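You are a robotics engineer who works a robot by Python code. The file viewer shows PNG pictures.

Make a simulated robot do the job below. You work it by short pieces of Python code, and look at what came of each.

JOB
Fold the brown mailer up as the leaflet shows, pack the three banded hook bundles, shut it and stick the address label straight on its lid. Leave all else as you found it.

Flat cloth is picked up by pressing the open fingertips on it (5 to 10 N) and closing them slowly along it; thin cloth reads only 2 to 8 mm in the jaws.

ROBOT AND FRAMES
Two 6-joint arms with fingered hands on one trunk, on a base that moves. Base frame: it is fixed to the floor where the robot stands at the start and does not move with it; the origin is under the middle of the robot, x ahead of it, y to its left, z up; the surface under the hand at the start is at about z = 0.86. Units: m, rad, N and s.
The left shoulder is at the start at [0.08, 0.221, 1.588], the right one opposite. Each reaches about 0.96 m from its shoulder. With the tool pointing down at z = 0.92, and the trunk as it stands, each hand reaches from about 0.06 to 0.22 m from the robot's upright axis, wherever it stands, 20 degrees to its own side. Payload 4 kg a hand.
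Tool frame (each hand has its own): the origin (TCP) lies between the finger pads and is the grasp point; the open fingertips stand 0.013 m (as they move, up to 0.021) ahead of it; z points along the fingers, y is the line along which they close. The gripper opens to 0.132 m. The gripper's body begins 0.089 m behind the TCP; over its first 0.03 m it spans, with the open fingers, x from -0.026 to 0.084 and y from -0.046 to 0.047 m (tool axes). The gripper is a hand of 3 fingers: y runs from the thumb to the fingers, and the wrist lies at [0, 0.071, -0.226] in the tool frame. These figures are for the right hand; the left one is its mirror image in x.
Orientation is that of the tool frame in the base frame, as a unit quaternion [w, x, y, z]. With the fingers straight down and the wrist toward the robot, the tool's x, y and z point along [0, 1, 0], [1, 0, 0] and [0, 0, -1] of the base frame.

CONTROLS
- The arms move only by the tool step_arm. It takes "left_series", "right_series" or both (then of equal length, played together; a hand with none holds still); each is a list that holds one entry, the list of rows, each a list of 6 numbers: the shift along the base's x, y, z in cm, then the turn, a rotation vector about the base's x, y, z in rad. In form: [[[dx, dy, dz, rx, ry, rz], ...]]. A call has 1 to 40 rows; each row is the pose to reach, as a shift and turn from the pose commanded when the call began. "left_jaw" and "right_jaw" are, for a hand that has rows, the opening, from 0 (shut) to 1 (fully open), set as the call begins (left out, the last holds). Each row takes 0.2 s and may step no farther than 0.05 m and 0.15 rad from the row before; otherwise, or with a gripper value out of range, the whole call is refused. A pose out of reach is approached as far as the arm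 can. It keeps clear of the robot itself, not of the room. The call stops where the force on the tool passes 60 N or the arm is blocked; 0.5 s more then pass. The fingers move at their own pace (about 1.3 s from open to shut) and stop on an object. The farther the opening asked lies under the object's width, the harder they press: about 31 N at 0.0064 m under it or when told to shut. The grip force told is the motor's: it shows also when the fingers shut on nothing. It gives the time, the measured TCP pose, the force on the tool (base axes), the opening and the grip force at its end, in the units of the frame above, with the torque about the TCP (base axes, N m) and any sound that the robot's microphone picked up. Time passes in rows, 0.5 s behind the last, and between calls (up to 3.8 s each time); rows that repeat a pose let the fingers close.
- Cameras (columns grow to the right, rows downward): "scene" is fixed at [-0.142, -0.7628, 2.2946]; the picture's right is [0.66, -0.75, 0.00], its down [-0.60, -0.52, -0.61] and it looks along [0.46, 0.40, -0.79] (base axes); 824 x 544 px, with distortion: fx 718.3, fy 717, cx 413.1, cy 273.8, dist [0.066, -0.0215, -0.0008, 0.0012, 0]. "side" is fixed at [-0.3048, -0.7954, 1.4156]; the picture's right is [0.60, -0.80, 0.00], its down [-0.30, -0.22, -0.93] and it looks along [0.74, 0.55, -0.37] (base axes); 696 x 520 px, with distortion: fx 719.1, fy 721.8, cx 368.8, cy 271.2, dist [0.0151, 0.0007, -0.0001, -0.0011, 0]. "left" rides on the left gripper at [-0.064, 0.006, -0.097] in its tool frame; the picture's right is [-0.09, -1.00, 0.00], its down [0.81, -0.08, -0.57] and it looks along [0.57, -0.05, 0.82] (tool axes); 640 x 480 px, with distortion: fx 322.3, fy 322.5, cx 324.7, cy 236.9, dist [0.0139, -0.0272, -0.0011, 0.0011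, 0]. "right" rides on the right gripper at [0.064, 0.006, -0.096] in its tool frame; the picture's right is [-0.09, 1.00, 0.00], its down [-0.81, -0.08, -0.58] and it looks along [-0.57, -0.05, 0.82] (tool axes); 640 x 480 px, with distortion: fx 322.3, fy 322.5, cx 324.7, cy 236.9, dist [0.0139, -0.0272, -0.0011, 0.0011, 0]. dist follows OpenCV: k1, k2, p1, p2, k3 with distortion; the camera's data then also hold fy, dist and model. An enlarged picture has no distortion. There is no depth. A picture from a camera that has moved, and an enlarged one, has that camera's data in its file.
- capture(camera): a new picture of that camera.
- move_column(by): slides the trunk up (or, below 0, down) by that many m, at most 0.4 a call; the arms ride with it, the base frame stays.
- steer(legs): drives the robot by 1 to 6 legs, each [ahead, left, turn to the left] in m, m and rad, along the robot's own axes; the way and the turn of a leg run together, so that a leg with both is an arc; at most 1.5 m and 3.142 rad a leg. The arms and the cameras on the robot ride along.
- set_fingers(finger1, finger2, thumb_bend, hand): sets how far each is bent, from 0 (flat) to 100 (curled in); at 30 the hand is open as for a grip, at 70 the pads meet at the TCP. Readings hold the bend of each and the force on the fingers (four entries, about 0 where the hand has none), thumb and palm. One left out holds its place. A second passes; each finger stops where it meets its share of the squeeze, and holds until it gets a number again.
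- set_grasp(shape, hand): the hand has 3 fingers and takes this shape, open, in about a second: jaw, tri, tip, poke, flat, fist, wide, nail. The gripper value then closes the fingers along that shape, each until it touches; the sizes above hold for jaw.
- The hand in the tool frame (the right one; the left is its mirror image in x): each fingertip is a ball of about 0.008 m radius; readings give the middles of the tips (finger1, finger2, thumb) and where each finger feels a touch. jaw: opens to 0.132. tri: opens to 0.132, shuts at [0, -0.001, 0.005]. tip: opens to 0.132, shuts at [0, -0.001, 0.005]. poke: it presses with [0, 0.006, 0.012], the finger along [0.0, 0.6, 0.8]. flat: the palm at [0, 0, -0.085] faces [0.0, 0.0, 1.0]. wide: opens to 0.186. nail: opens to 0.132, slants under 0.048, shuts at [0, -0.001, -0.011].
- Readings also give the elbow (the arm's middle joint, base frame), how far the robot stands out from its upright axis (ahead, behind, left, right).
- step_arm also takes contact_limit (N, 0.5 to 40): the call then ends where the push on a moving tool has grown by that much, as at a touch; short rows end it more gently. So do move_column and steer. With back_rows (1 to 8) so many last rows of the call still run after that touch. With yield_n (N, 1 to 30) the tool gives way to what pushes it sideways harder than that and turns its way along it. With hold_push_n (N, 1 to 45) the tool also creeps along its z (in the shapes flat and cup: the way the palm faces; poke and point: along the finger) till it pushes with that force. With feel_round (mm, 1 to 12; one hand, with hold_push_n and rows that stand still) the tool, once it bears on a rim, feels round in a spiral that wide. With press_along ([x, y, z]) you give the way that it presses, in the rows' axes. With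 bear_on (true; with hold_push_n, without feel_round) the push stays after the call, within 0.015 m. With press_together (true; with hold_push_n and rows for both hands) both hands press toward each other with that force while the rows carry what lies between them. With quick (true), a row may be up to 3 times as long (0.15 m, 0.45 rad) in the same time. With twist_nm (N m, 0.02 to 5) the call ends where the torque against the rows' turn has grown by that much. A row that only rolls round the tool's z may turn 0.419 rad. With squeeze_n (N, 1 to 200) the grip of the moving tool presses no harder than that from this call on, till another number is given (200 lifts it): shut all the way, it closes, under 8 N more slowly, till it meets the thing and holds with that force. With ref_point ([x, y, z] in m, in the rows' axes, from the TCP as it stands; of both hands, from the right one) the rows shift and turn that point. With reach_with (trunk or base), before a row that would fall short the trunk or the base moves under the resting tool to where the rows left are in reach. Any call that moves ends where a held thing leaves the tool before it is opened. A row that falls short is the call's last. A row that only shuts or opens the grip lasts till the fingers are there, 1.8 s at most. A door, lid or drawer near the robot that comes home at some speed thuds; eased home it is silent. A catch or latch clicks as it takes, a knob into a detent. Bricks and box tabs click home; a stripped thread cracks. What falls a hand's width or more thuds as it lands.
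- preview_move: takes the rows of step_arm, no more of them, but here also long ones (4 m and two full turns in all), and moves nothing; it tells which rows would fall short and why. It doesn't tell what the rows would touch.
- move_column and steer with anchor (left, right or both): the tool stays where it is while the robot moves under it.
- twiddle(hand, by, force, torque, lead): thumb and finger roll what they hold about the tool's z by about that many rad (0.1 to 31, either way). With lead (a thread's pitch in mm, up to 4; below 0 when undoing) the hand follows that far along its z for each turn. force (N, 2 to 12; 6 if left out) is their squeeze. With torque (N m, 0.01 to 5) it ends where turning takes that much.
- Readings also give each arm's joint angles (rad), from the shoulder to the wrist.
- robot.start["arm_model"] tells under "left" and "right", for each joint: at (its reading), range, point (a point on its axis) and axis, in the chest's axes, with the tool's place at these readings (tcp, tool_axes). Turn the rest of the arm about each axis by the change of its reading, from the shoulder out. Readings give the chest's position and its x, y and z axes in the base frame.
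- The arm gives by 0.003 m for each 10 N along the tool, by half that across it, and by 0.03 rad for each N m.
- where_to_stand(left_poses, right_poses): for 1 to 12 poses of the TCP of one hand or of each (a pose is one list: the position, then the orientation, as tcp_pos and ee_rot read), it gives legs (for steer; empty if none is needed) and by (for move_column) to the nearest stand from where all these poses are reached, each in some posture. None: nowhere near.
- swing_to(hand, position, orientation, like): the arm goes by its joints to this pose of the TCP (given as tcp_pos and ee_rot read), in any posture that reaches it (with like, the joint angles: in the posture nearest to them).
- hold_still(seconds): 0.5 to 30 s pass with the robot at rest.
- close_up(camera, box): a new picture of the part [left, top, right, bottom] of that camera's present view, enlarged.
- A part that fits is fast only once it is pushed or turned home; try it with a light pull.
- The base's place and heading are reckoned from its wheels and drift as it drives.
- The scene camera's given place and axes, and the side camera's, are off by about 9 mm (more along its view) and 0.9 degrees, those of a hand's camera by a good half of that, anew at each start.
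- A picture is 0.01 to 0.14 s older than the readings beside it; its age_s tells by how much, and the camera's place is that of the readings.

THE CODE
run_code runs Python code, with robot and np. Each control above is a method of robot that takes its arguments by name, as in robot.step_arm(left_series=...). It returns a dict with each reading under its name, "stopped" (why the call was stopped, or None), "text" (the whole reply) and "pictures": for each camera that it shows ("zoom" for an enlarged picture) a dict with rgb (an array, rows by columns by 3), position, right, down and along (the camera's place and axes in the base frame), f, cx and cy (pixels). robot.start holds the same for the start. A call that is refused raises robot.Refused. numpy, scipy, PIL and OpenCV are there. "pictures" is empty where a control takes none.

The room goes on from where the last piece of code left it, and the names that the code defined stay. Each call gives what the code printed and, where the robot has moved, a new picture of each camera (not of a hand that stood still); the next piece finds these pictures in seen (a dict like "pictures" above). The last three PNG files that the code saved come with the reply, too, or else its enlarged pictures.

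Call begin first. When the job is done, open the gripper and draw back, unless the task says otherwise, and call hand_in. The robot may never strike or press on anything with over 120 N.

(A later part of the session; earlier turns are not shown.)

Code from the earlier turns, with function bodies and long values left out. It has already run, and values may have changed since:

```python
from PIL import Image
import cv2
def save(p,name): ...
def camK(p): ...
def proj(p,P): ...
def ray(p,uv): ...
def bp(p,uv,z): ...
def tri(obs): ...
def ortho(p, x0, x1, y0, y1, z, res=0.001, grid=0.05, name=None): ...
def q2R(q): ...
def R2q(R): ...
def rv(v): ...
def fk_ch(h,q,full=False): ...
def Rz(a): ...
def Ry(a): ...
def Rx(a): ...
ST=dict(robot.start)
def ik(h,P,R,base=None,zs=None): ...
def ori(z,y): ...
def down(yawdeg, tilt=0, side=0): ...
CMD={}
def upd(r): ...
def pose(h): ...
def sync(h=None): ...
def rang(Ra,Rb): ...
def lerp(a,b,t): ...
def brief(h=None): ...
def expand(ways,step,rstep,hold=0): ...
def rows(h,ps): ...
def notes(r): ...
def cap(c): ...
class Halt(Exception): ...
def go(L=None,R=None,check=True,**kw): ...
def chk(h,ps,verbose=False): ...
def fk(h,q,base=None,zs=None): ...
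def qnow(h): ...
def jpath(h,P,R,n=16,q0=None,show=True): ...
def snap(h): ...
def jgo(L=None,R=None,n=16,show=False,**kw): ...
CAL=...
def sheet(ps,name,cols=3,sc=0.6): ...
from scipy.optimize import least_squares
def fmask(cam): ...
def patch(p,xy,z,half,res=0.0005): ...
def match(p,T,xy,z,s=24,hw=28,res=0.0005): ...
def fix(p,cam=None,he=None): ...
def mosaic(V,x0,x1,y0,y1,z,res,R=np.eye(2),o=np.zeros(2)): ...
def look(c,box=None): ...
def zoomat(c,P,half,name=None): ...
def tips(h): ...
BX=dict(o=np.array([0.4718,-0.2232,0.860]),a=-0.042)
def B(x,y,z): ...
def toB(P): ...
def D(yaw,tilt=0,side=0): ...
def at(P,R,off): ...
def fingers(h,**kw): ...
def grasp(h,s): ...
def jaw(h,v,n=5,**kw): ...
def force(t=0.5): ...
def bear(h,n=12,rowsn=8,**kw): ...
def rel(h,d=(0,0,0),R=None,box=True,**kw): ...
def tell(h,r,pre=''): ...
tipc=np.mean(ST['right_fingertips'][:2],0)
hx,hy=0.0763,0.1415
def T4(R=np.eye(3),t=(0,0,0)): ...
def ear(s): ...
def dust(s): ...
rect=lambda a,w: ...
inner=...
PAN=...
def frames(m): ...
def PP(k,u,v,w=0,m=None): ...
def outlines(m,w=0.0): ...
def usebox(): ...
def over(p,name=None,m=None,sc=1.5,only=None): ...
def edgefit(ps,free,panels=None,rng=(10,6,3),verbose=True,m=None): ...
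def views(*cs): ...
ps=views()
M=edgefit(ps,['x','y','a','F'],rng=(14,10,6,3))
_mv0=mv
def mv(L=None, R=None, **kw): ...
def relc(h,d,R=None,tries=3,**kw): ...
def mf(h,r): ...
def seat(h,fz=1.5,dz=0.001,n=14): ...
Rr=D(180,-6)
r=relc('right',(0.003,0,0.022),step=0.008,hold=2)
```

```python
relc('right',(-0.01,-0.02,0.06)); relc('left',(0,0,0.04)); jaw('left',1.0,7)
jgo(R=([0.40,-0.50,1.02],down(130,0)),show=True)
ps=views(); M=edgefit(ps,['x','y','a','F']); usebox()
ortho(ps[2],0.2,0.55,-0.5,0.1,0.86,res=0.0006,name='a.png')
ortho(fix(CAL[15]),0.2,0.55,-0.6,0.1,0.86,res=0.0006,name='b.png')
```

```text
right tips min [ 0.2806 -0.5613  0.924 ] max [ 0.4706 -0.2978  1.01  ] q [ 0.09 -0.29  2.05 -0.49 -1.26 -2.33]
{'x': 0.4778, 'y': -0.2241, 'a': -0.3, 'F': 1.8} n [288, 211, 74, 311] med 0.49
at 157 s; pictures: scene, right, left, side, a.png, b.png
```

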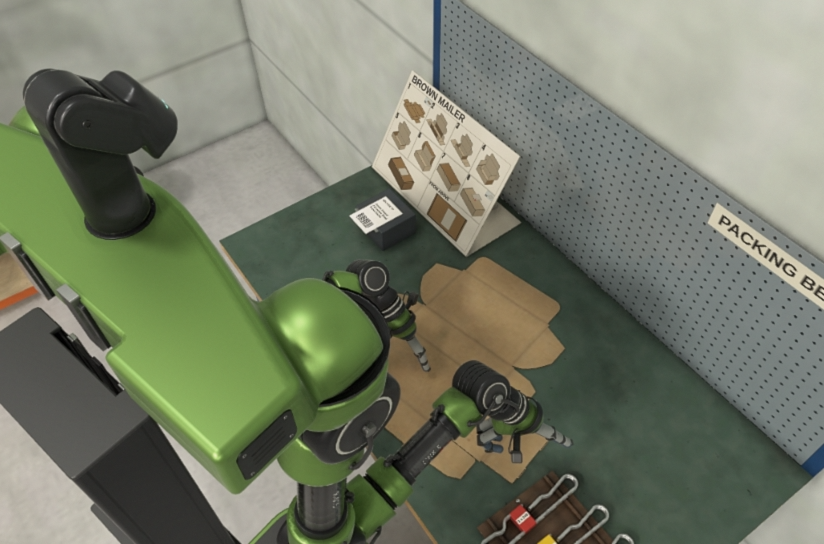

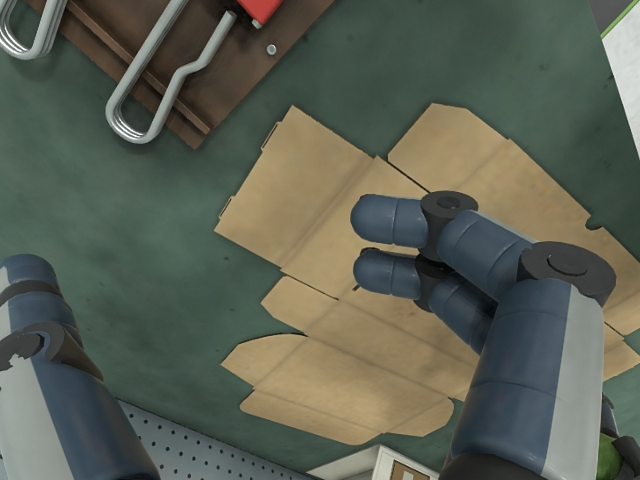

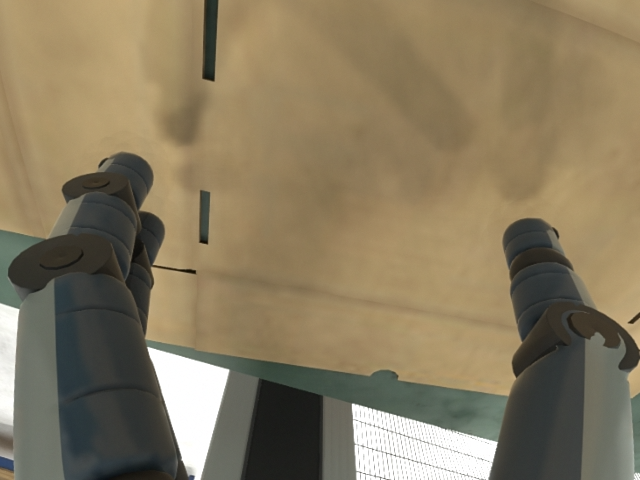

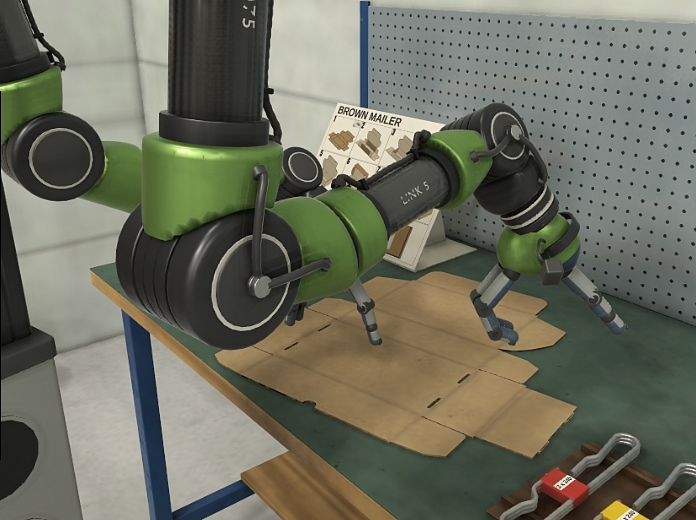

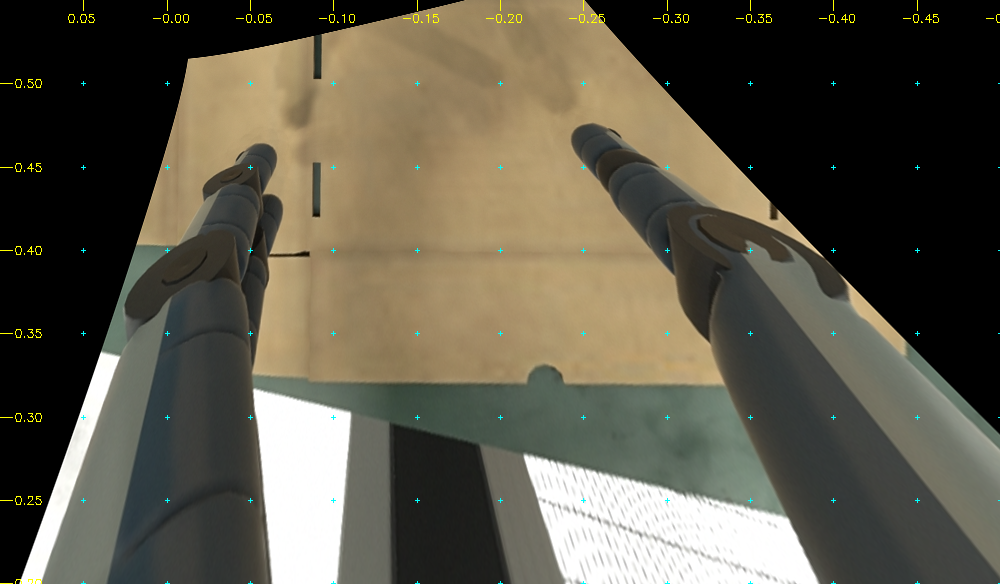

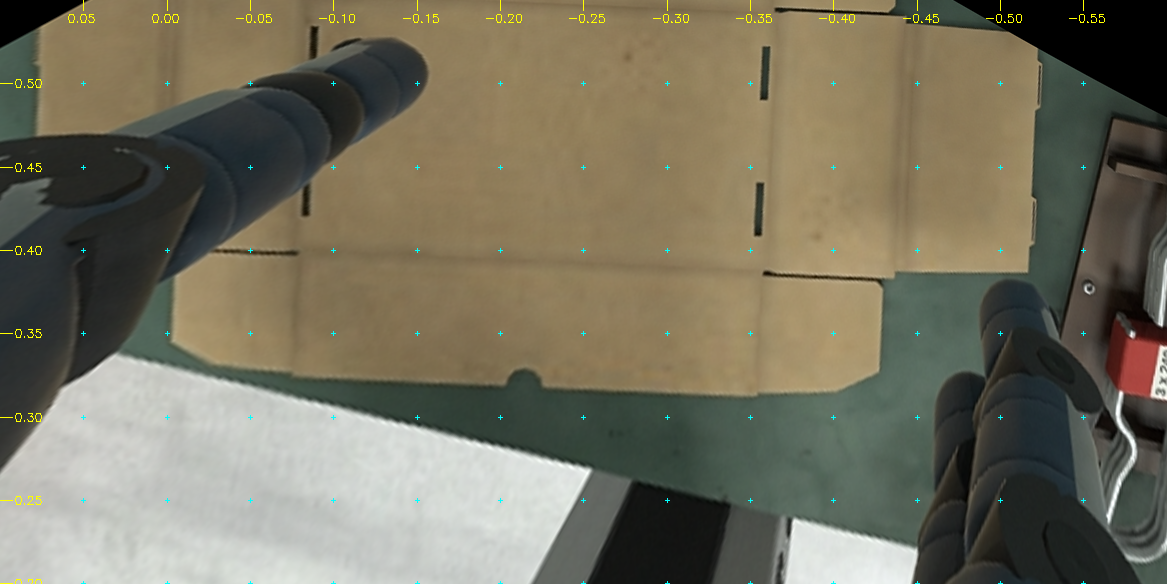

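```python
def drag(h,x,y,a,n=7,step=0.012):
    P,R=CMD[h]; da=np.radians(a-M['a']); o=np.array([M['x'],M['y'],0]); 
    P2=np.array([x,y,0])+Rz(da)@(P-o)
    r=mv(**{'L' if h=='left' else 'R':(P2,Rz(da)@R)},step=step,rstep=0.04,hold_push_n=n,hold=1)
    M.update(x=x,y=y,a=a); return r
go(L=(B(0,0.045,0.03),D(92)))
go(L=(B(0,0.045,0.008),None),contact_limit=3,step=0.01,quiet=True); bear('left',7,4)
drag('left',0.408,-0.205,-10); brief('left')
ps=views(); M=edgefit(ps,['x','y','a','F'],rng=(14,10,6,3)); usebox(); over(ps[0],'a.png')
```

```text
> left joints allow a turn about the tool's z of: [5.061, -0.873]
  ! left off by 0.0124 m 0.008 rad
  > left_mean force: [-0.69, 0.2, 4.51] | left_still pressing with: 7 | left_touch: [[-0.0115, 0.0737, 0.0121], [0.0114, 0.0751, 0.0123], [0.0011, -0.0762, 0.0102]] | right_mean force: [-0.09, -0.2, 0.34] | left joints allow a turn about the tool's z of: [5.061, -0.873]
  > left_touch: [[-0.0123, 0.0742, 0.0126], [0.0109, 0.0739, 0.0115], [-0.0001, -0.0755, 0.0108]] | left joints allow a turn about the tool's z of: [4.887, -1.047]
L p [ 0.4161 -0.1612  0.8751] z [ 0.  0. -1.] y [0.15 0.99 0.  ] F [2.7, -1.1, 8.2] op 0.1318 fing [3.3, 1.8, 0.0, 0.0, 2.9, 0.1]
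{'x': 0.4222, 'y': -0.2048, 'a': -8.1, 'F': -0.7} n [86, 52, 20, 46] med 1.43
at 162 s; pictures: scene, left, side, a.png
```

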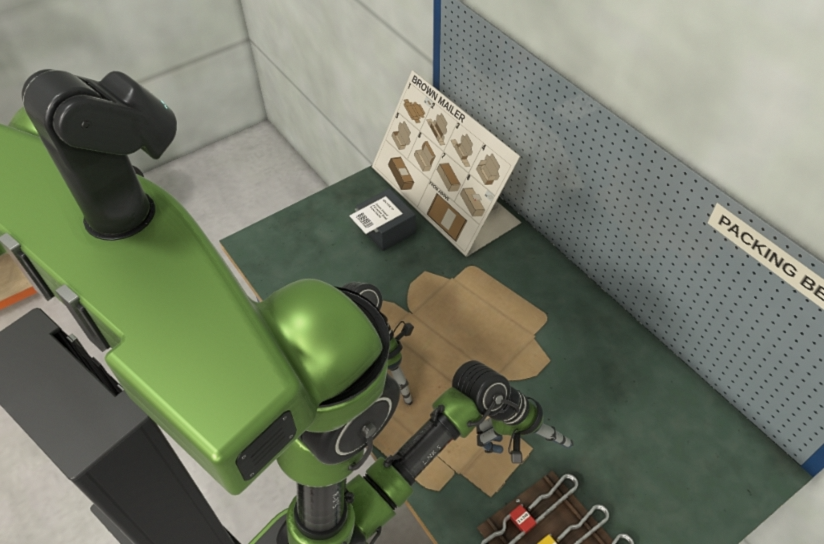

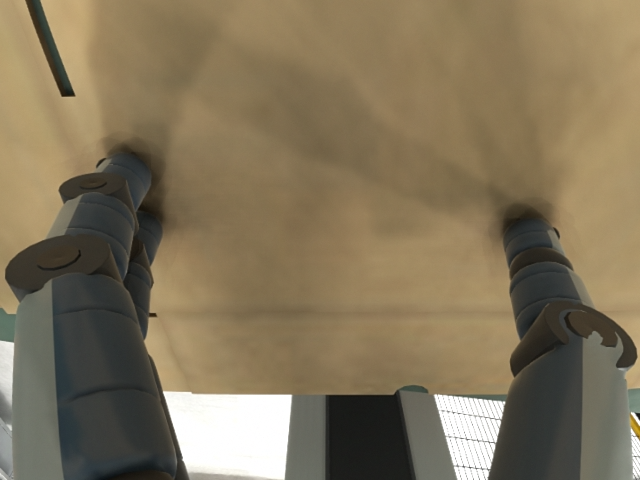

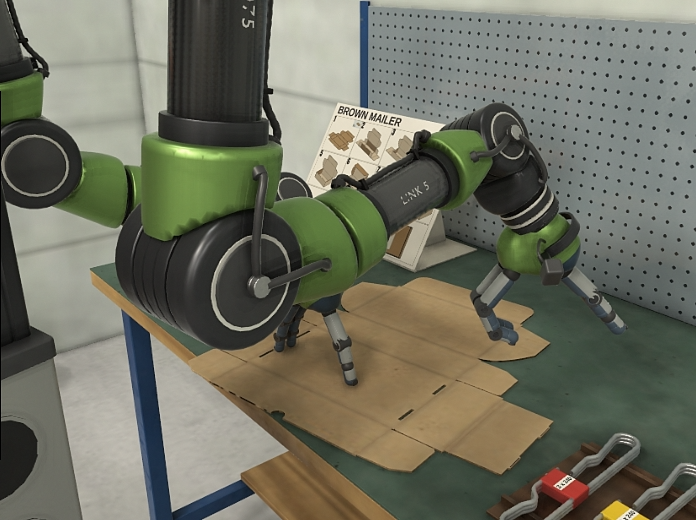

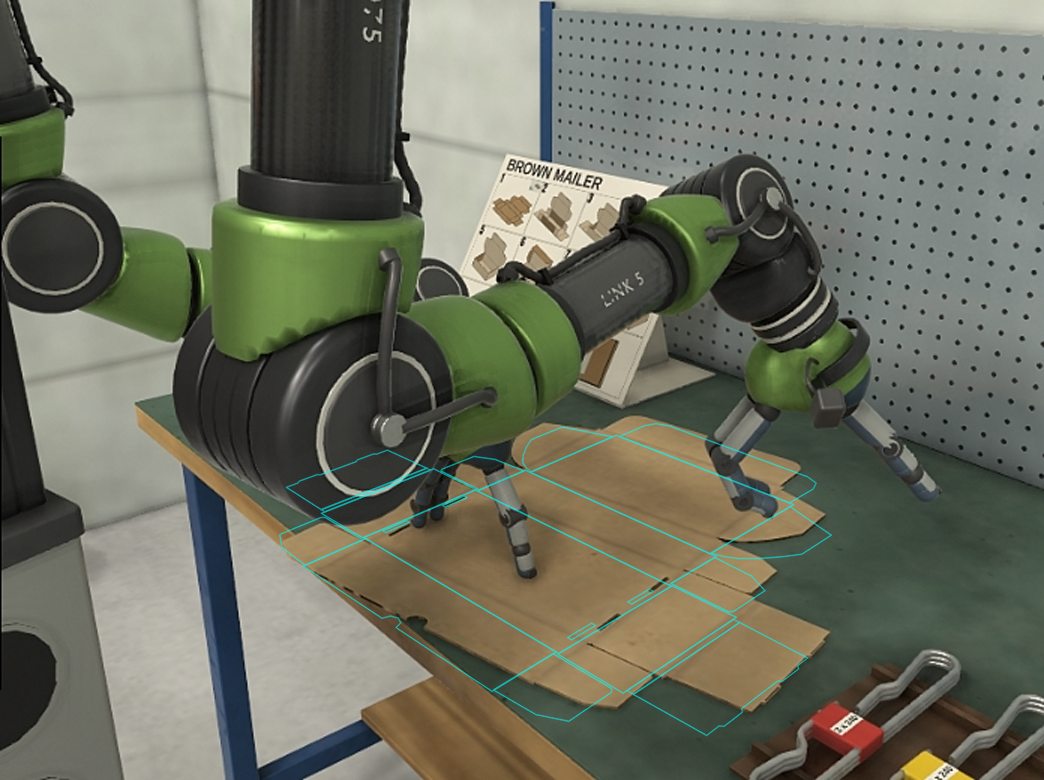

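```python
from scipy.optimize import minimize
def cardmap(p):
    v=cv2.GaussianBlur(np.asarray(p['rgb']).astype(np.float32),(0,0),1.0); s=v.sum(-1)+30
    c=np.clip((v[...,0]-v[...,1])/s*3/0.12,0,1)*np.clip((v[...,0]-v[...,2])/s*3/0.25,0,1)
    g=np.clip((v[...,1]-v[...,0])/s*3/0.10,0,1)*(np.abs(v[...,1]-v[...,2])/s*3<0.35)
    return (c-g).astype(np.float32)
def render(p,m,sc=0.5):
    H,W=p['rgb'].shape[:2]; im=np.zeros((int(H*sc),int(W*sc)),np.uint8)
    for k,O in outlines(m).items():
        if k.startswith('slot'): continue
        uv=proj(p,np.concatenate([np.linspace(a,b,4,endpoint=False) for a,b in zip(O,np.roll(O,-1,0))])); uv=uv[np.abs(uv).max(1)<3000]
        if len(uv)>2: cv2.fillPoly(im,[(((uv+0.5)*sc-0.5)*16).astype(np.int32)],255,cv2.LINE_AA,4)
    return im/255.
def areafit(ps,free,m=None,step=1.0):
    m=dict(m or M); C=[cv2.resize(cardmap(p),None,fx=0.5,fy=0.5,interpolation=cv2.INTER_AREA) for p in ps]
    sc=np.array([0.01 if k in 'xyz' else (3 if k=='a' else 10) for k in free])*step; x0=np.array([m[k] for k in free])
    def f(x):
        mm=dict(m); mm.update(zip(free,x0+x*sc))
        return -sum((render(p,mm)[:c.shape[0],:c.shape[1]]*(c-0.0)).sum() for p,c in zip(ps,C))
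    s=minimize(f,np.zeros(len(free)),method='Nelder-Mead',options=dict(initial_simplex=np.r_[np.zeros((1,len(free))),np.eye(len(free))],xatol=0.03,fatol=2,maxfev=100*len(free)))
    m.update(zip(free,x0+s.x*sc)); return m
M['F']=1.8
M=areafit(ps[:2],['x','y','a']); M=edgefit(ps,['x','y','a','F']); usebox(); over(ps[0],'a.png')
def tabedge(P): return (P[0]-(0.331+0.241*P[1]))*np.cos(0.2365)
for y in (0.13,0.05,0,-0.05,-0.13): print(y,tabedge(B(-0.151,y,0)),tabedge(B(-hx,y,0)))
```

```text
{'x': 0.4342, 'y': -0.2101, 'a': -1.9, 'F': 1.4} n [277, 197, 46, 248] med 0.49
0.13 -0.02466963082529239 0.04848080247398831
0.05 -0.008460448711099819 0.06468998458818088
0 0.0016702901102704974 0.07482072340955126
-0.05 0.011801028931640922 0.08495146223092157
-0.13 0.02801021104583344 0.10116064434511414
at 162 s; pictures: a.png
```

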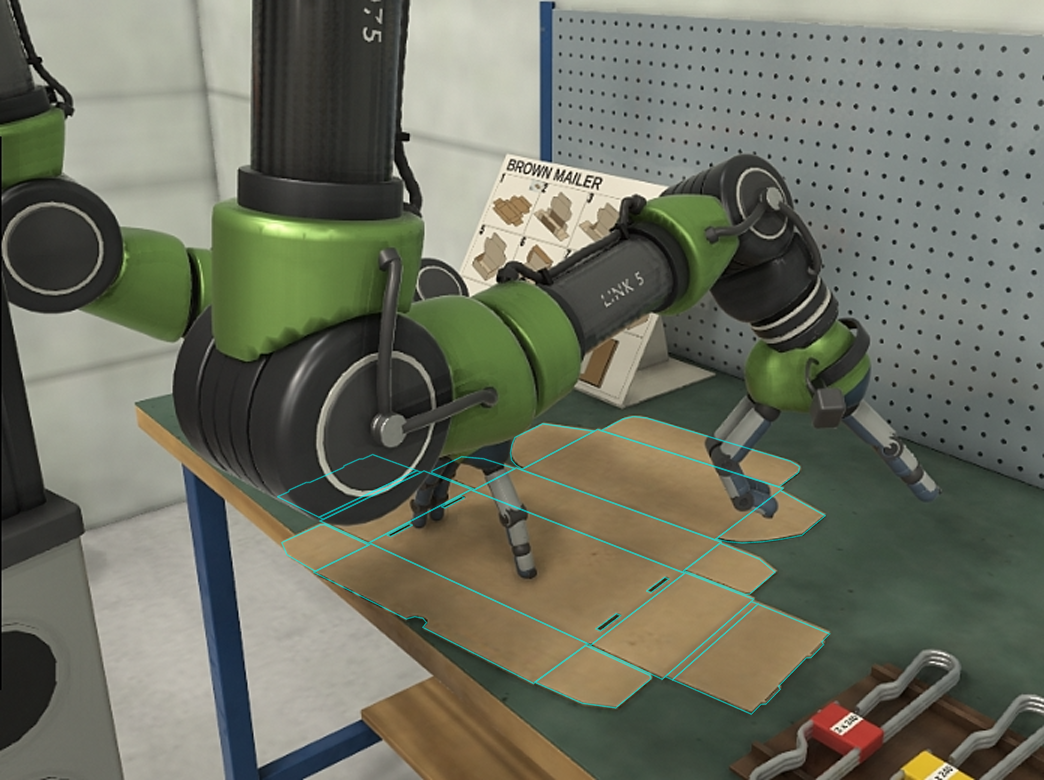

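```python
drag('left',0.402,-0.198,-3,n=7,step=0.006)
relc('left',(0,0.02,0.06))
ps=views(); M=areafit(ps[:2],['x','y','a']); M=edgefit(ps,['x','y','a','F']); usebox()
for y in (0.13,0.08,0,-0.13): print(y,tabedge(B(-0.151,y,0)),tabedge(B(-hx,y,0)))
grasp('right','jaw'); grasp('left','nail'); jaw('left',0.22,7); fingers('left',thumb_bend=0)
jgo(L=(B(-0.10,0.16,0.10),D(150)),show=True)
jgo(R=(B(0.02,-0.2,0.13),D(20,35)),show=True)
jgo(R=(B(0.025,-0.06,0.04),D(-90)),show=True,zmin=0.885)
print(ST['left_fingertips'])
```

```text
> left_touch: [[-0.0119, 0.0737, 0.0124], [0.0103, 0.0754, 0.012], [-0.0007, -0.0748, 0.0128]] | left joints allow a turn about the tool's z of: [4.887, -1.047]
{'x': 0.4146, 'y': -0.2028, 'a': -2.9, 'F': 1.2} n [285, 185, 85, 246] med 0.49
0.13 -0.043712083680735495 0.029693023795733072
0.08 -0.034443321299101506 0.03896178617736706
0 -0.019613301488487146 0.05379180598798142
-0.13 0.004485480703761197 0.07789058818022981
left tips [[-0.0117, 0.0223, -0.0113], [0.0125, 0.023, -0.0115], [0.0004, -0.0791, -0.0008]] [66.0, 66.0, 34.0]
left tips min [ 0.2555 -0.1998  0.9147] max [0.3899 0.0077 0.95  ] q [-0.11 -0.53  2.04  0.37 -0.89  2.54]
right tips min [ 0.3599 -0.5511  0.9359] max [ 0.4929 -0.335   1.0414] q [ 0.01 -0.29  1.96 -0.03 -1.76 -0.32]
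right tips min [ 0.3816 -0.4116  0.8882] max [ 0.5375 -0.184   1.0261] q [-0.24 -0.03  1.45  0.7  -1.28  1.7 ]
[[-0.0117, 0.0223, -0.0113], [0.0125, 0.023, -0.0115], [0.0002, -0.1034, -0.0143]]
at 184 s; pictures: scene, right, left, side
```

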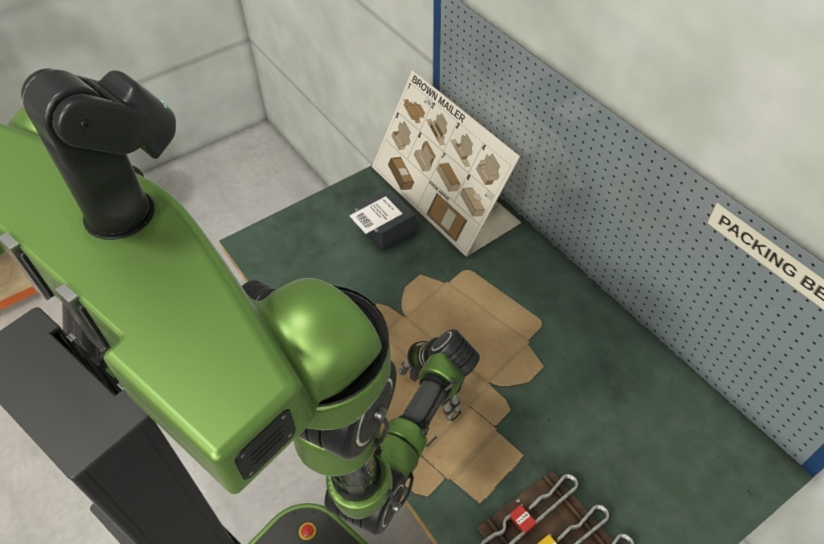

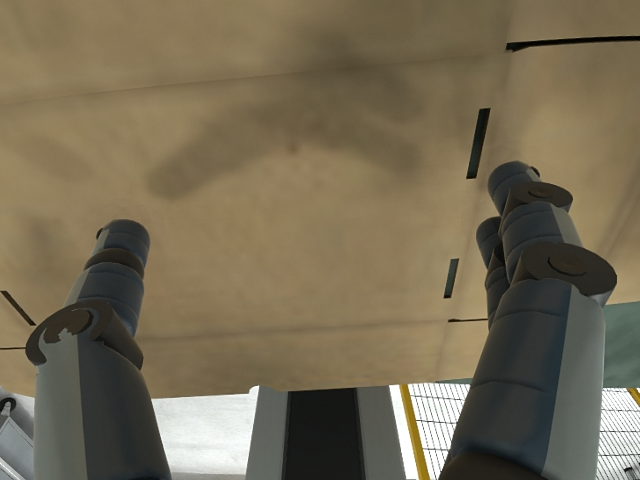

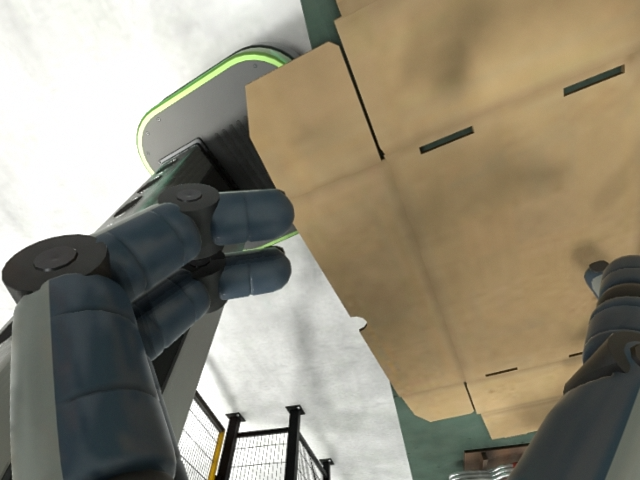

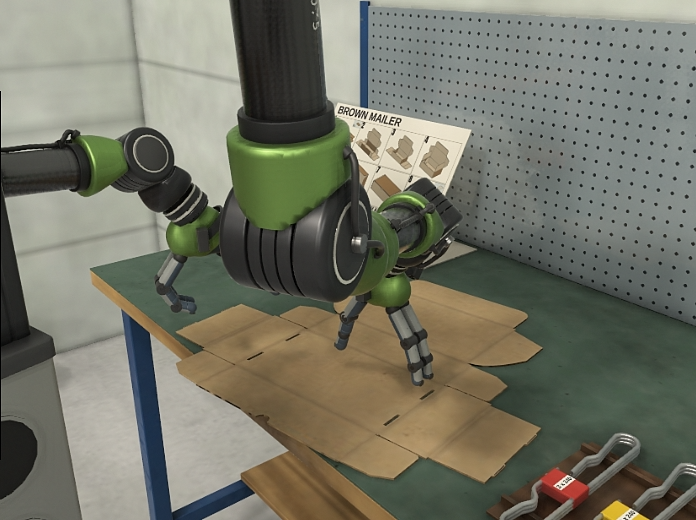

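```python
go(R=(B(0.025,-0.06,0.008),None),contact_limit=3,step=0.01,quiet=True); bear('right',15,6)
tl=np.mean(ST['left_fingertips'][:2],0)
jgo(L=([0.36,0.12,1.03],down(130,0)),show=True)
jgo(L=([0.36,0.12,1.03],down(-150,0)),show=True,n=24)
Rl=D(180,-15)
w=[at(B(-0.18,0.085,0.06),Rl,tl),at(B(-0.17,0.085,-0.013),Rl,tl),at(B(-0.135,0.085,-0.013),Rl,tl)]
jgo(L=w[0],show=True)
chk('left',w[1:],True)
ex=expand({'left':w[1:]},0.02,0.1); print(robot.preview_move(left_series=[rows('left',ex['left'])])['text'])
```

```text
> left_mean force: [0.14, 0.08, -0.13] | right_mean force: [-1.42, -0.23, 11.99] | right_still pressing with: 15 | right_touch: [[0.012, 0.0744, 0.0113], [-0.0121, 0.0744, 0.0118], [-0.0005, -0.0752, 0.0099]] | right joints allow a turn about the tool's z of: [1.047, -5.061]
left tips min [ 0.261  -0.074   0.9487] max [0.4158 0.1813 1.02  ] q [ 0.59 -0.27  2.07  0.7  -1.67  1.8 ]
left tips min [ 0.2907 -0.0244  1.0103] max [0.5325 0.2444 1.1701] q [ 0.29 -0.42  2.18 -0.17 -1.08 -2.88]
left tips min [ 0.1893 -0.1137  0.8845] max [0.4323 0.1358 1.0084] q [-1.16 -0.59  1.85 -1.04 -1.03 -1.56]
Traceback (most recent call last):
  File "code31", line 8, in <module>
    jgo(L=w[0],show=True)
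    ~~~^^^^^^^^^^^^^^^^^^
  File "code12", line 14, in jgo
    if zmin<kw.get('zmin',0.90): raise Halt('low %.3f'%zmin)
                                 ^^^^^^^^^^^^^^^^^^^^^^^^^^^
Halt: low 0.884
at 203 s; pictures: scene, right, left, side
```

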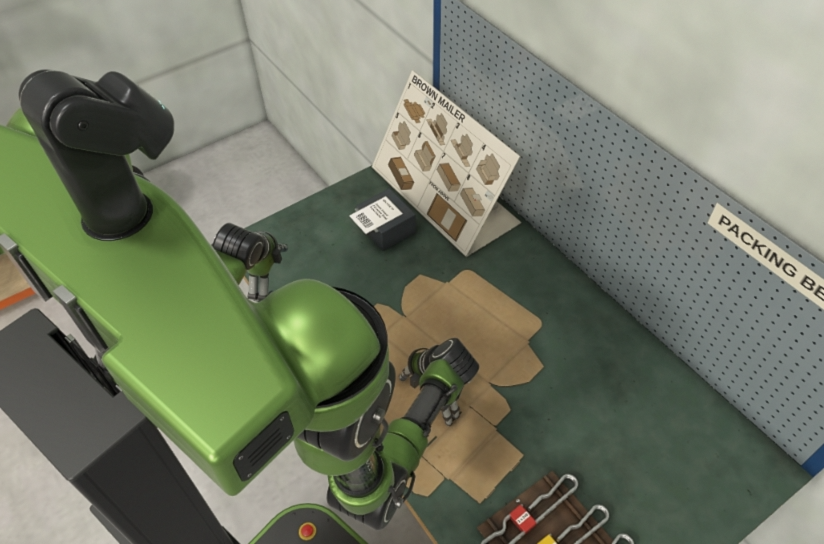

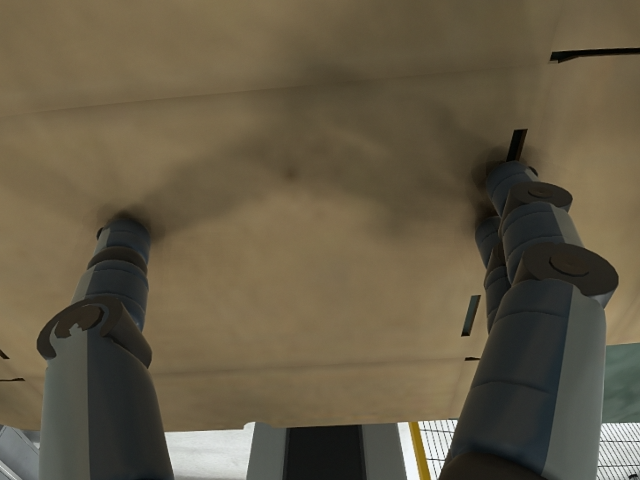

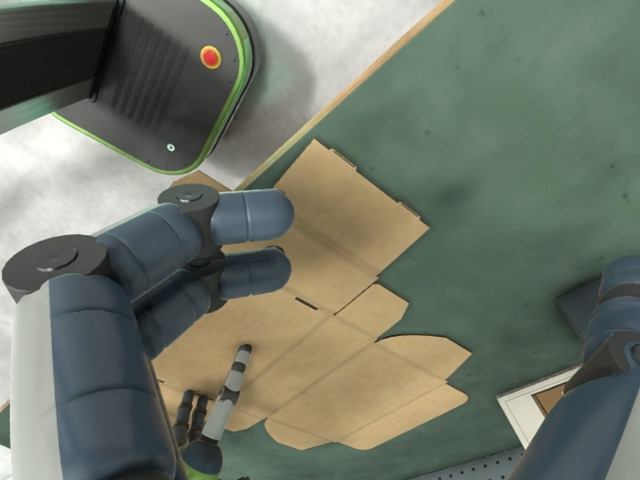

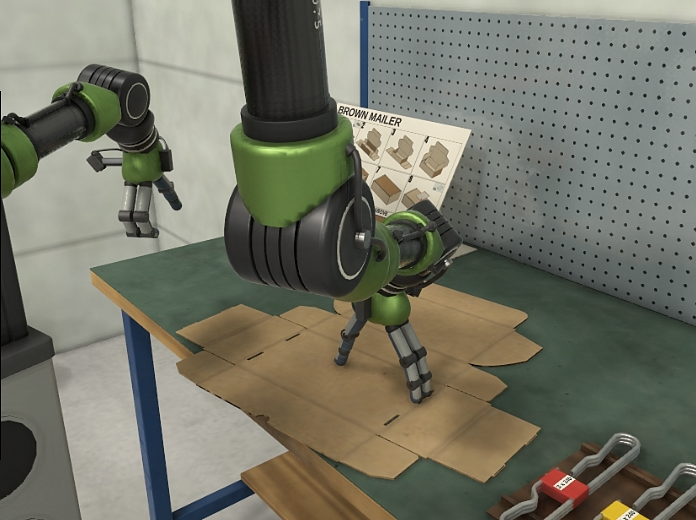

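```python
from scipy.optimize import brentq
from matplotlib.path import Path as MPath
```

```text
Traceback (most recent call last):
  File "code32", line 3, in <module>
    from matplotlib.path import Path as MPath
ModuleNotFoundError: No module named 'matplotlib'
at 203 s; pictures: none, as the robot has not moved
```

```python
from scipy.optimize import brentq
_hc={}
def handsph(h,tp=None):
    tp=np.array(ST[h+'_fingertips'] if tp is None else tp); key=(h,tp.round(3).tobytes())
    if key in _hc: return _hc[key]
    S=[];N=[]; sx=1 if h=='right' else -1
    for i,t in enumerate(tp):
        sg=1 if i<2 else -1; b=np.array([0.037 if i<2 else 0.029,-0.089]); L=(0.051,0.032,0.022); k=0.75 if i<2 else 0.1
        d=np.array([sg*t[1],t[2]])-b
        def ch(q,a=0): 
            an=[a,a-q,a-q-k*q]; return np.cumsum([[l*np.sin(x),l*np.cos(x)] for l,x in zip(L,an)],0)
        dist=np.linalg.norm(d); q=0 if dist>=sum(L)-1e-5 else brentq(lambda q:np.linalg.norm(ch(q)[-1])-dist,0,2.2)
        e=ch(q)[-1]; J=np.r_[[[0,0]],ch(q,np.arctan2(d[0],d[1])-np.arctan2(e[0],e[1]))]+b; J[-1]=b+d
        for j,(r,n) in enumerate(((0.011,6),(0.0095,4),(0.008,4))):
            for u in np.linspace(0,1,n+1)[1:]:
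                p=J[j]+(J[j+1]-J[j])*u; S.append([t[0],sg*p[0],p[1],r]); N.append(('f1','f2','th')[i]+('_p','_m','_d')[j])
    for y in (-0.018,0,0.018): S.append([0,y,-0.115,0.03]); N.append('body')
    S.append([sx*0.07,0.006,-0.105,0.018]); N.append('cam'); S.append([-sx*0.03,0.006,-0.11,0.016]); N.append('box')
    for u,r in ((0.2,0.036),(0.5,0.036),(0.75,0.04),(1,0.055)): S.append([0,0.071-0.09*(1-u),-0.226+0.107*(1-u),r]); N.append('wrist')
    _hc[key]=(np.array(S),np.array(N)); return _hc[key]
def sph(h,P,R,tp=None):
    S,N=handsph(h,tp); return S[:,:3]@R.T+P,S[:,3],N
def polydist(q,O):
    a=O; b=np.roll(O,-1,0); ab=b-a; t=np.clip(((q[:,None]-a)*ab).sum(-1)/(ab*ab).sum(-1),0,1)
    d=np.linalg.norm(q[:,None]-(a+t[...,None]*ab),axis=-1).min(1)
    y=q[:,1:2]; c=((a[:,1]>y)!=(b[:,1]>y))&(q[:,0:1]<ab[:,0]*(y-a[:,1])/(ab[:,1]+1e-12)+a[:,0])
    return np.where(c.sum(1)%2==1,0,d)
def gaps(h,P,R,m=None,tp=None,other=None):
    C,r,N=sph(h,P,R,tp); Fr=frames(m or M); out={}
    for k in PAN:
        q=(C-Fr[k][:3,3])@Fr[k][:3,:3]; d=np.hypot(polydist(q[:,:2],np.array(PAN[k][3])),np.maximum(np.abs(q[:,2])-0.0015,0))-r
        out[k]=(d.min(),N[d.argmin()])
    e=(C[:,0]-(0.331+0.241*C[:,1]))*0.972; d=np.hypot(np.maximum(-e,0),np.maximum(C[:,2]-0.86,0))-r; out['table']=(d.min(),N[d.argmin()])
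    o='left' if h=='right' else 'right'; C2,r2,N2=sph(o,*(other or CMD[o]))
    d=np.linalg.norm(C[:,None]-C2,axis=-1)-r[:,None]-r2; i,j=np.unravel_index(d.argmin(),d.shape); out['hand']=(d[i,j],N[i]+'/'+N2[j])
    return out
def clear(h,ps,m=None,tp=None,lim=0.012,expandit=True,other=None,show=True):
    ex=expand({h:ps if isinstance(ps,list) else [ps]},0.008,0.06)[h] if expandit else ps; best={}
    for i,(P,R) in enumerate(ex):
        for k,(d,n) in gaps(h,P,R,m[i] if isinstance(m,list) else m,tp,other[i] if isinstance(other,list) else other).items():
            if k not in best or d<best[k][0]: best[k]=(d,n,i)
    if show: print(h,'gaps:',', '.join('%s %.0fmm(%s@%d/%d)'%(k,d*1000,n,i,len(ex)) for k,(d,n,i) in best.items() if d<lim or (k=='hand' and d<0.04)) or 'clear')
    return min(v[0] for v in best.values())
def jgo(L=None,R=None,n=16,show=False,gap=0.008,**kw):
    wl=jpath('left',*L,n=n,show=show) if L is not None else None
    wr=jpath('right',*R,n=n,show=show) if R is not None else None
    if wl: wl[-1]=(np.array(L[0],float),L[1])
    if wr: wr[-1]=(np.array(R[0],float),R[1])
    for h,w,o in (('left',wl,wr),('right',wr,wl)):
        if w and clear(h,w,expandit=False,other=o,show=False)<gap: clear(h,w,expandit=False,other=o); raise Halt('gap')
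    return go(L=wl,R=wr,check=False,step=0.045,rstep=0.14,quiet=True,**kw)
jgo(L=w[0],show=True)
chk('left',w[1:],True); clear('left',w[1:])
ex=expand({'left':w[1:]},0.02,0.1); print(robot.preview_move(left_series=[rows('left',ex['left'])])['text'])
```

```text
left tips min [ 0.1893 -0.1137  0.8845] max [0.4323 0.1358 1.0084] q [-1.16 -0.59  1.85 -1.04 -1.03 -1.56]
left margin 0.59 jump 0.10 worst [-1.14 -0.56  1.76 -1.07 -0.98 -1.51] end [-0.91 -0.44  1.54 -1.17 -0.74 -1.51]
left gaps: base 11mm(th_d@9/15), F 6mm(f1_m@14/15), table 10mm(f2_d@14/15)
every row is in reach
left fingertips at the last pose, as now bent (base frame): [[0.282, -0.097, 0.845], [0.281, -0.121, 0.845], [0.403, -0.116, 0.882]]
at 207 s; pictures: scene, left, side
```

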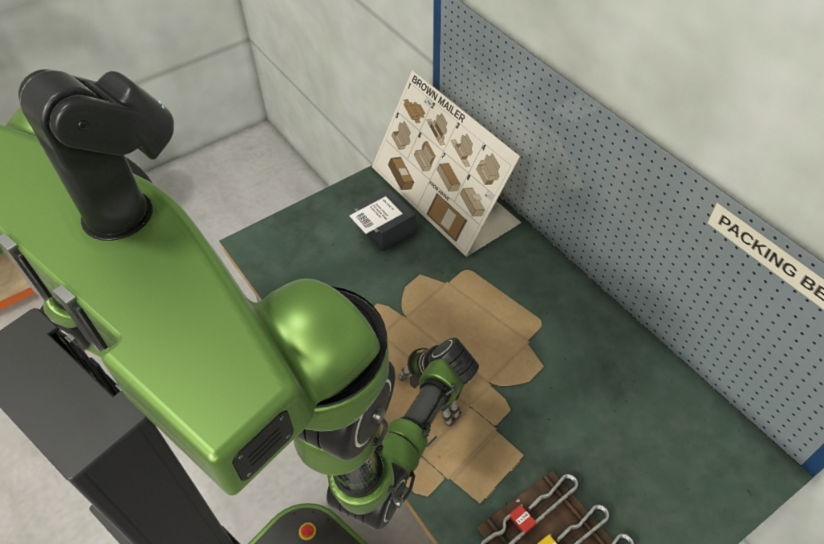

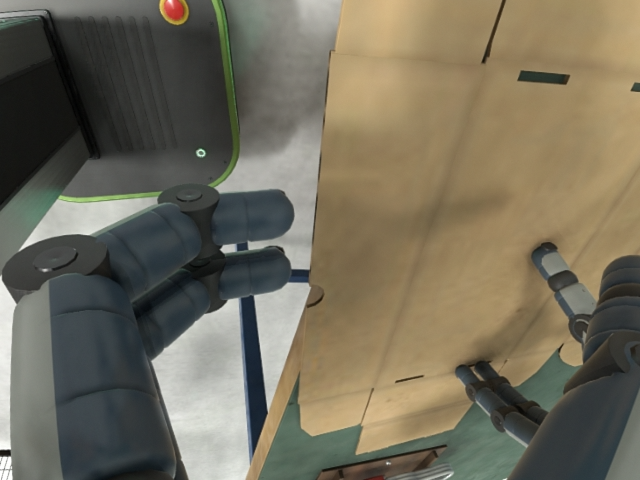

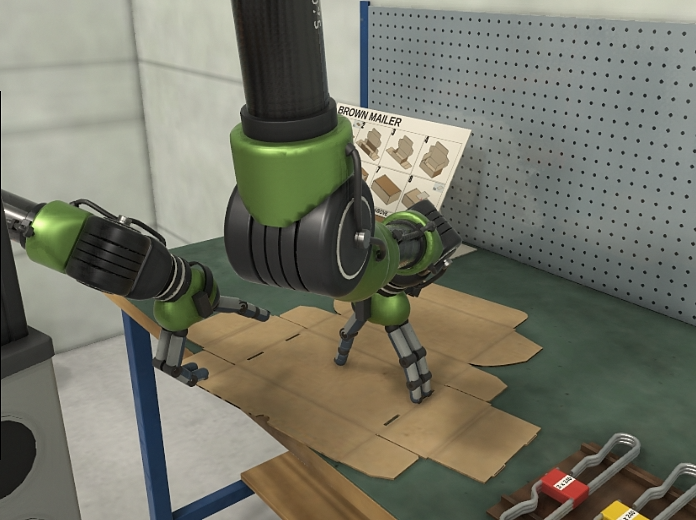

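```python
go(L=w[1:],step=0.015,quiet=True)
def ftip(th,r=0.060,y=0.085,off=0.0095):
    t=np.radians(th); return B(-hx-r*np.cos(t)-off*np.sin(t),y,0.0015+r*np.sin(t)-off*np.cos(t))
def mvc(h,w,tries=4,**kw):
    kw.setdefault('quiet',True)
    w=w if isinstance(w,list) else [w]
    for i in range(tries):
        r=mv(**{'L' if h=='left' else 'R':w},**kw)
        if not (r['stopped'] and 'left the tool' in r['stopped']): break
        j=int(np.argmin([np.linalg.norm(x[0]-CMD[h][0]) for x in w])); w=w[min(j+1,len(w)-1):]
    return r
for th in (0,4,8,14,20,30,45,40,35,30,25,20,15):
    r=mvc('left',at(ftip(th),Rl,tl),step=0.006,hold=3); f=mf('left',r); t=np.radians(th)
    print(th,'Fn %.2f'%(-(f[0]*np.sin(t)+f[2]*np.cos(t))),f,ST['left_finger forces'],r.get('left_touch'),r['stopped'] or '')
ps=views(); M['F']=20; M=areafit(ps[:1],['F']); M=edgefit(ps,['x','y','a','F']); usebox(); over(ps[0],'a.png')
```

```text
0 Fn 0.01 [-0.2596 -0.4135 -0.01  ] [0.2, 0.1, 0.0, 0.0, 0.0, 0.1] None 
4 Fn 0.35 [ 0.009  0.421 -0.35 ] [0.4, 0.5, 0.0, 0.0, 0.0, 0.1] [[-0.0109, 0.0314, -0.0217], [0.0122, 0.0305, -0.0218], None] 
8 Fn 1.54 [-0.0664 -0.0734 -1.55  ] [0.9, 0.9, 0.1, 0.0, 0.0, 0.1] [[-0.011, 0.0264, -0.0199], [0.0115, 0.0255, -0.0194], None] 
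14 Fn 2.70 [ 0.5719 -1.0227 -2.93  ] [1.6, 1.7, 0.1, 0.0, 0.0, 0.0] [[-0.011, 0.0229, -0.0178], [0.0116, 0.0231, -0.0191], None] 
20 Fn 4.26 [ 0.6957 -1.0966 -4.79  ] [2.3, 2.2, 0.0, 0.1, 0.0, 0.1] [[-0.0108, 0.0227, -0.0159], [0.0126, 0.0217, -0.0165], None] 
30 Fn 4.19 [ 0.2802 -0.5967 -5.    ] [2.2, 2.2, 0.0, 0.1, 0.1, 0.0] [[-0.011, 0.0218, -0.0148], [0.0123, 0.0218, -0.0147], None] 
45 Fn 5.63 [-3.269   1.4984 -4.69  ] [2.9, 2.8, 0.0, 0.0, 0.1, 0.1] [[-0.0109, 0.022, -0.0144], [0.0121, 0.022, -0.0135], None] 
40 Fn 3.84 [-1.3819  1.6029 -3.85  ] [2.1, 2.2, 0.0, 0.0, 0.0, 0.1] [[-0.0115, 0.0215, -0.0136], [0.0117, 0.0225, -0.0135], None] 
35 Fn 3.25 [-0.2048  1.0911 -3.83  ] [2.0, 1.9, 0.0, 0.0, 0.1, 0.1] [[-0.0115, 0.0205, -0.0147], [0.0123, 0.0212, -0.0152], None] 
30 Fn 3.05 [ 0.1108  0.5863 -3.59  ] [1.6, 1.6, 0.0, 0.1, 0.1, 0.1] [[-0.0113, 0.0208, -0.0139], [0.0121, 0.0209, -0.0153], None] 
25 Fn 2.46 [ 0.6232  0.3516 -3.01  ] [1.4, 1.3, 0.0, 0.0, 0.1, 0.0] [[-0.011, 0.0201, -0.0144], [0.011, 0.0202, -0.0143], None] 
20 Fn 1.92 [ 0.1938 -0.2706 -2.11  ] [0.8, 0.9, 0.0, 0.0, 0.0, 0.0] [[-0.011, 0.0204, -0.0163], [0.0119, 0.0209, -0.0162], None] 
15 Fn 1.01 [-0.0025  0.2502 -1.04  ] [0.3, 0.3, 0.0, 0.1, 0.0, 0.1] [[-0.0108, 0.0214, -0.0169], [0.0118, 0.0204, -0.0172], None] 
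{'x': 0.4159, 'y': -0.2032, 'a': -3.1, 'F': 12.9} n [282, 233, 74, 53] med 0.5
at 224 s; pictures: scene, left, side, a.png
```

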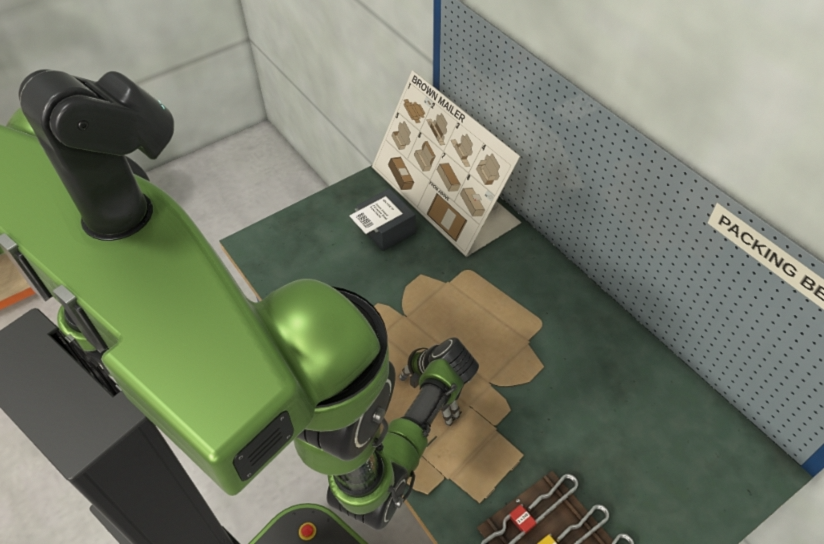

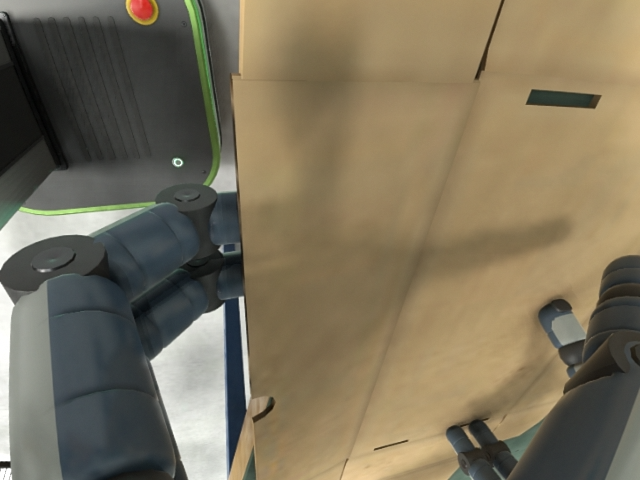

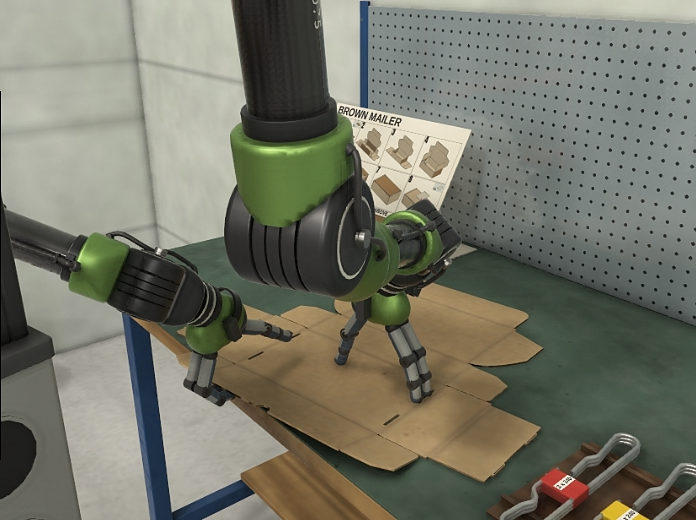

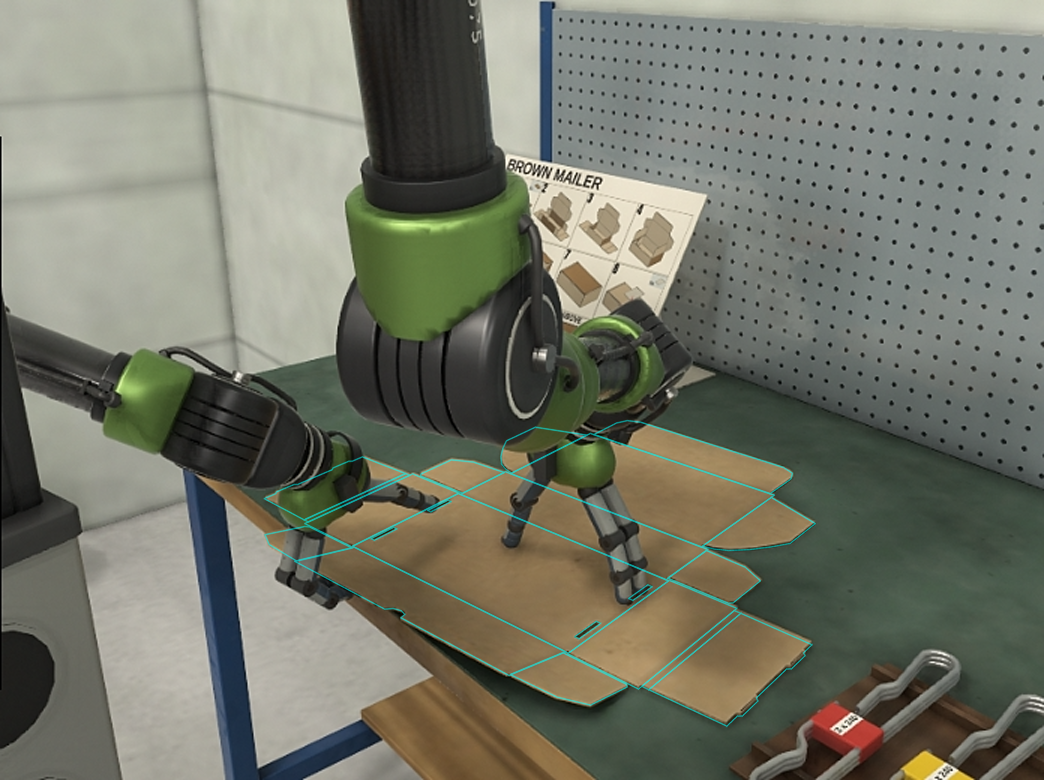

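```python
bear('right',30,5)
for th in (30,45,60,75,90):
    r=mvc('left',[at(ftip(t),Rl,tl) for t in (th-10,th-5,th)],step=0.008,hold=3); f=mf('left',r); t=np.radians(th)
    print(th,'Fn %.2f'%(-(f[0]*np.sin(t)+f[2]*np.cos(t))),f,ST['left_finger forces'],r['right_mean force'],r['stopped'] or '')
    ps=views('side','right'); M['F']=th-4; M=edgefit(ps,['F','x','y','a'])
over(ps[0],'a.png')
```

```text
> left_mean force: [0.0, 0.01, -0.67] | left_touch: [[-0.0104, 0.0214, -0.0162], [0.0117, 0.021, -0.0165], -] | right_mean force: [-1.1, -0.45, 25.87] | right_still pressing with: 30 | right_touch: [[0.0111, 0.0786, 0.0112], [-0.0123, 0.0774, 0.0107], [0.0003, -0.0749, 0.0098]] | right joints allow a turn about the tool's z of: [1.047, -5.061]
30 Fn 4.54 [-2.0281 -0.4601 -4.07  ] [2.4, 2.3, 0.0, 0.0, 0.0, 0.0] [-1.5, -0.48, 29.14] 
{'F': 23.1, 'x': 0.4153, 'y': -0.2024, 'a': -3.1} n [283, 50] med 0.56
45 Fn 5.76 [-2.4027  0.1706 -5.75  ] [2.9, 3.0, 0.0, 0.0, 0.0, 0.1] [-1.16, -0.65, 28.37] 
{'F': 34.8, 'x': 0.4166, 'y': -0.2027, 'a': -3.3} n [295, 17] med 0.43
60 Fn 5.05 [-3.0909  0.3037 -4.74  ] [2.6, 2.7, 0.0, 0.1, 0.0, 0.0] [-0.73, -0.71, 28.56] 
{'F': 45.6, 'x': 0.4175, 'y': -0.2024, 'a': -3.5} n [278, 27] med 0.49
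75 Fn 4.66 [-3.8498 -0.4784 -3.63  ] [2.4, 2.4, 0.0, 0.0, 0.0, 0.0] [-0.61, 0.38, 28.33] 
{'F': 66.7, 'x': 0.4174, 'y': -0.203, 'a': -3.4} n [255, 23] med 0.53
90 Fn 4.59 [-4.586  1.655 -1.21 ] [2.1, 2.2, 0.0, 0.1, 0.0, 0.1] [0.06, -0.55, 28.11] 
{'F': 81.9, 'x': 0.417, 'y': -0.2026, 'a': -3.5} n [283, 22] med 0.46
at 233 s; pictures: scene, left, side, a.png
```

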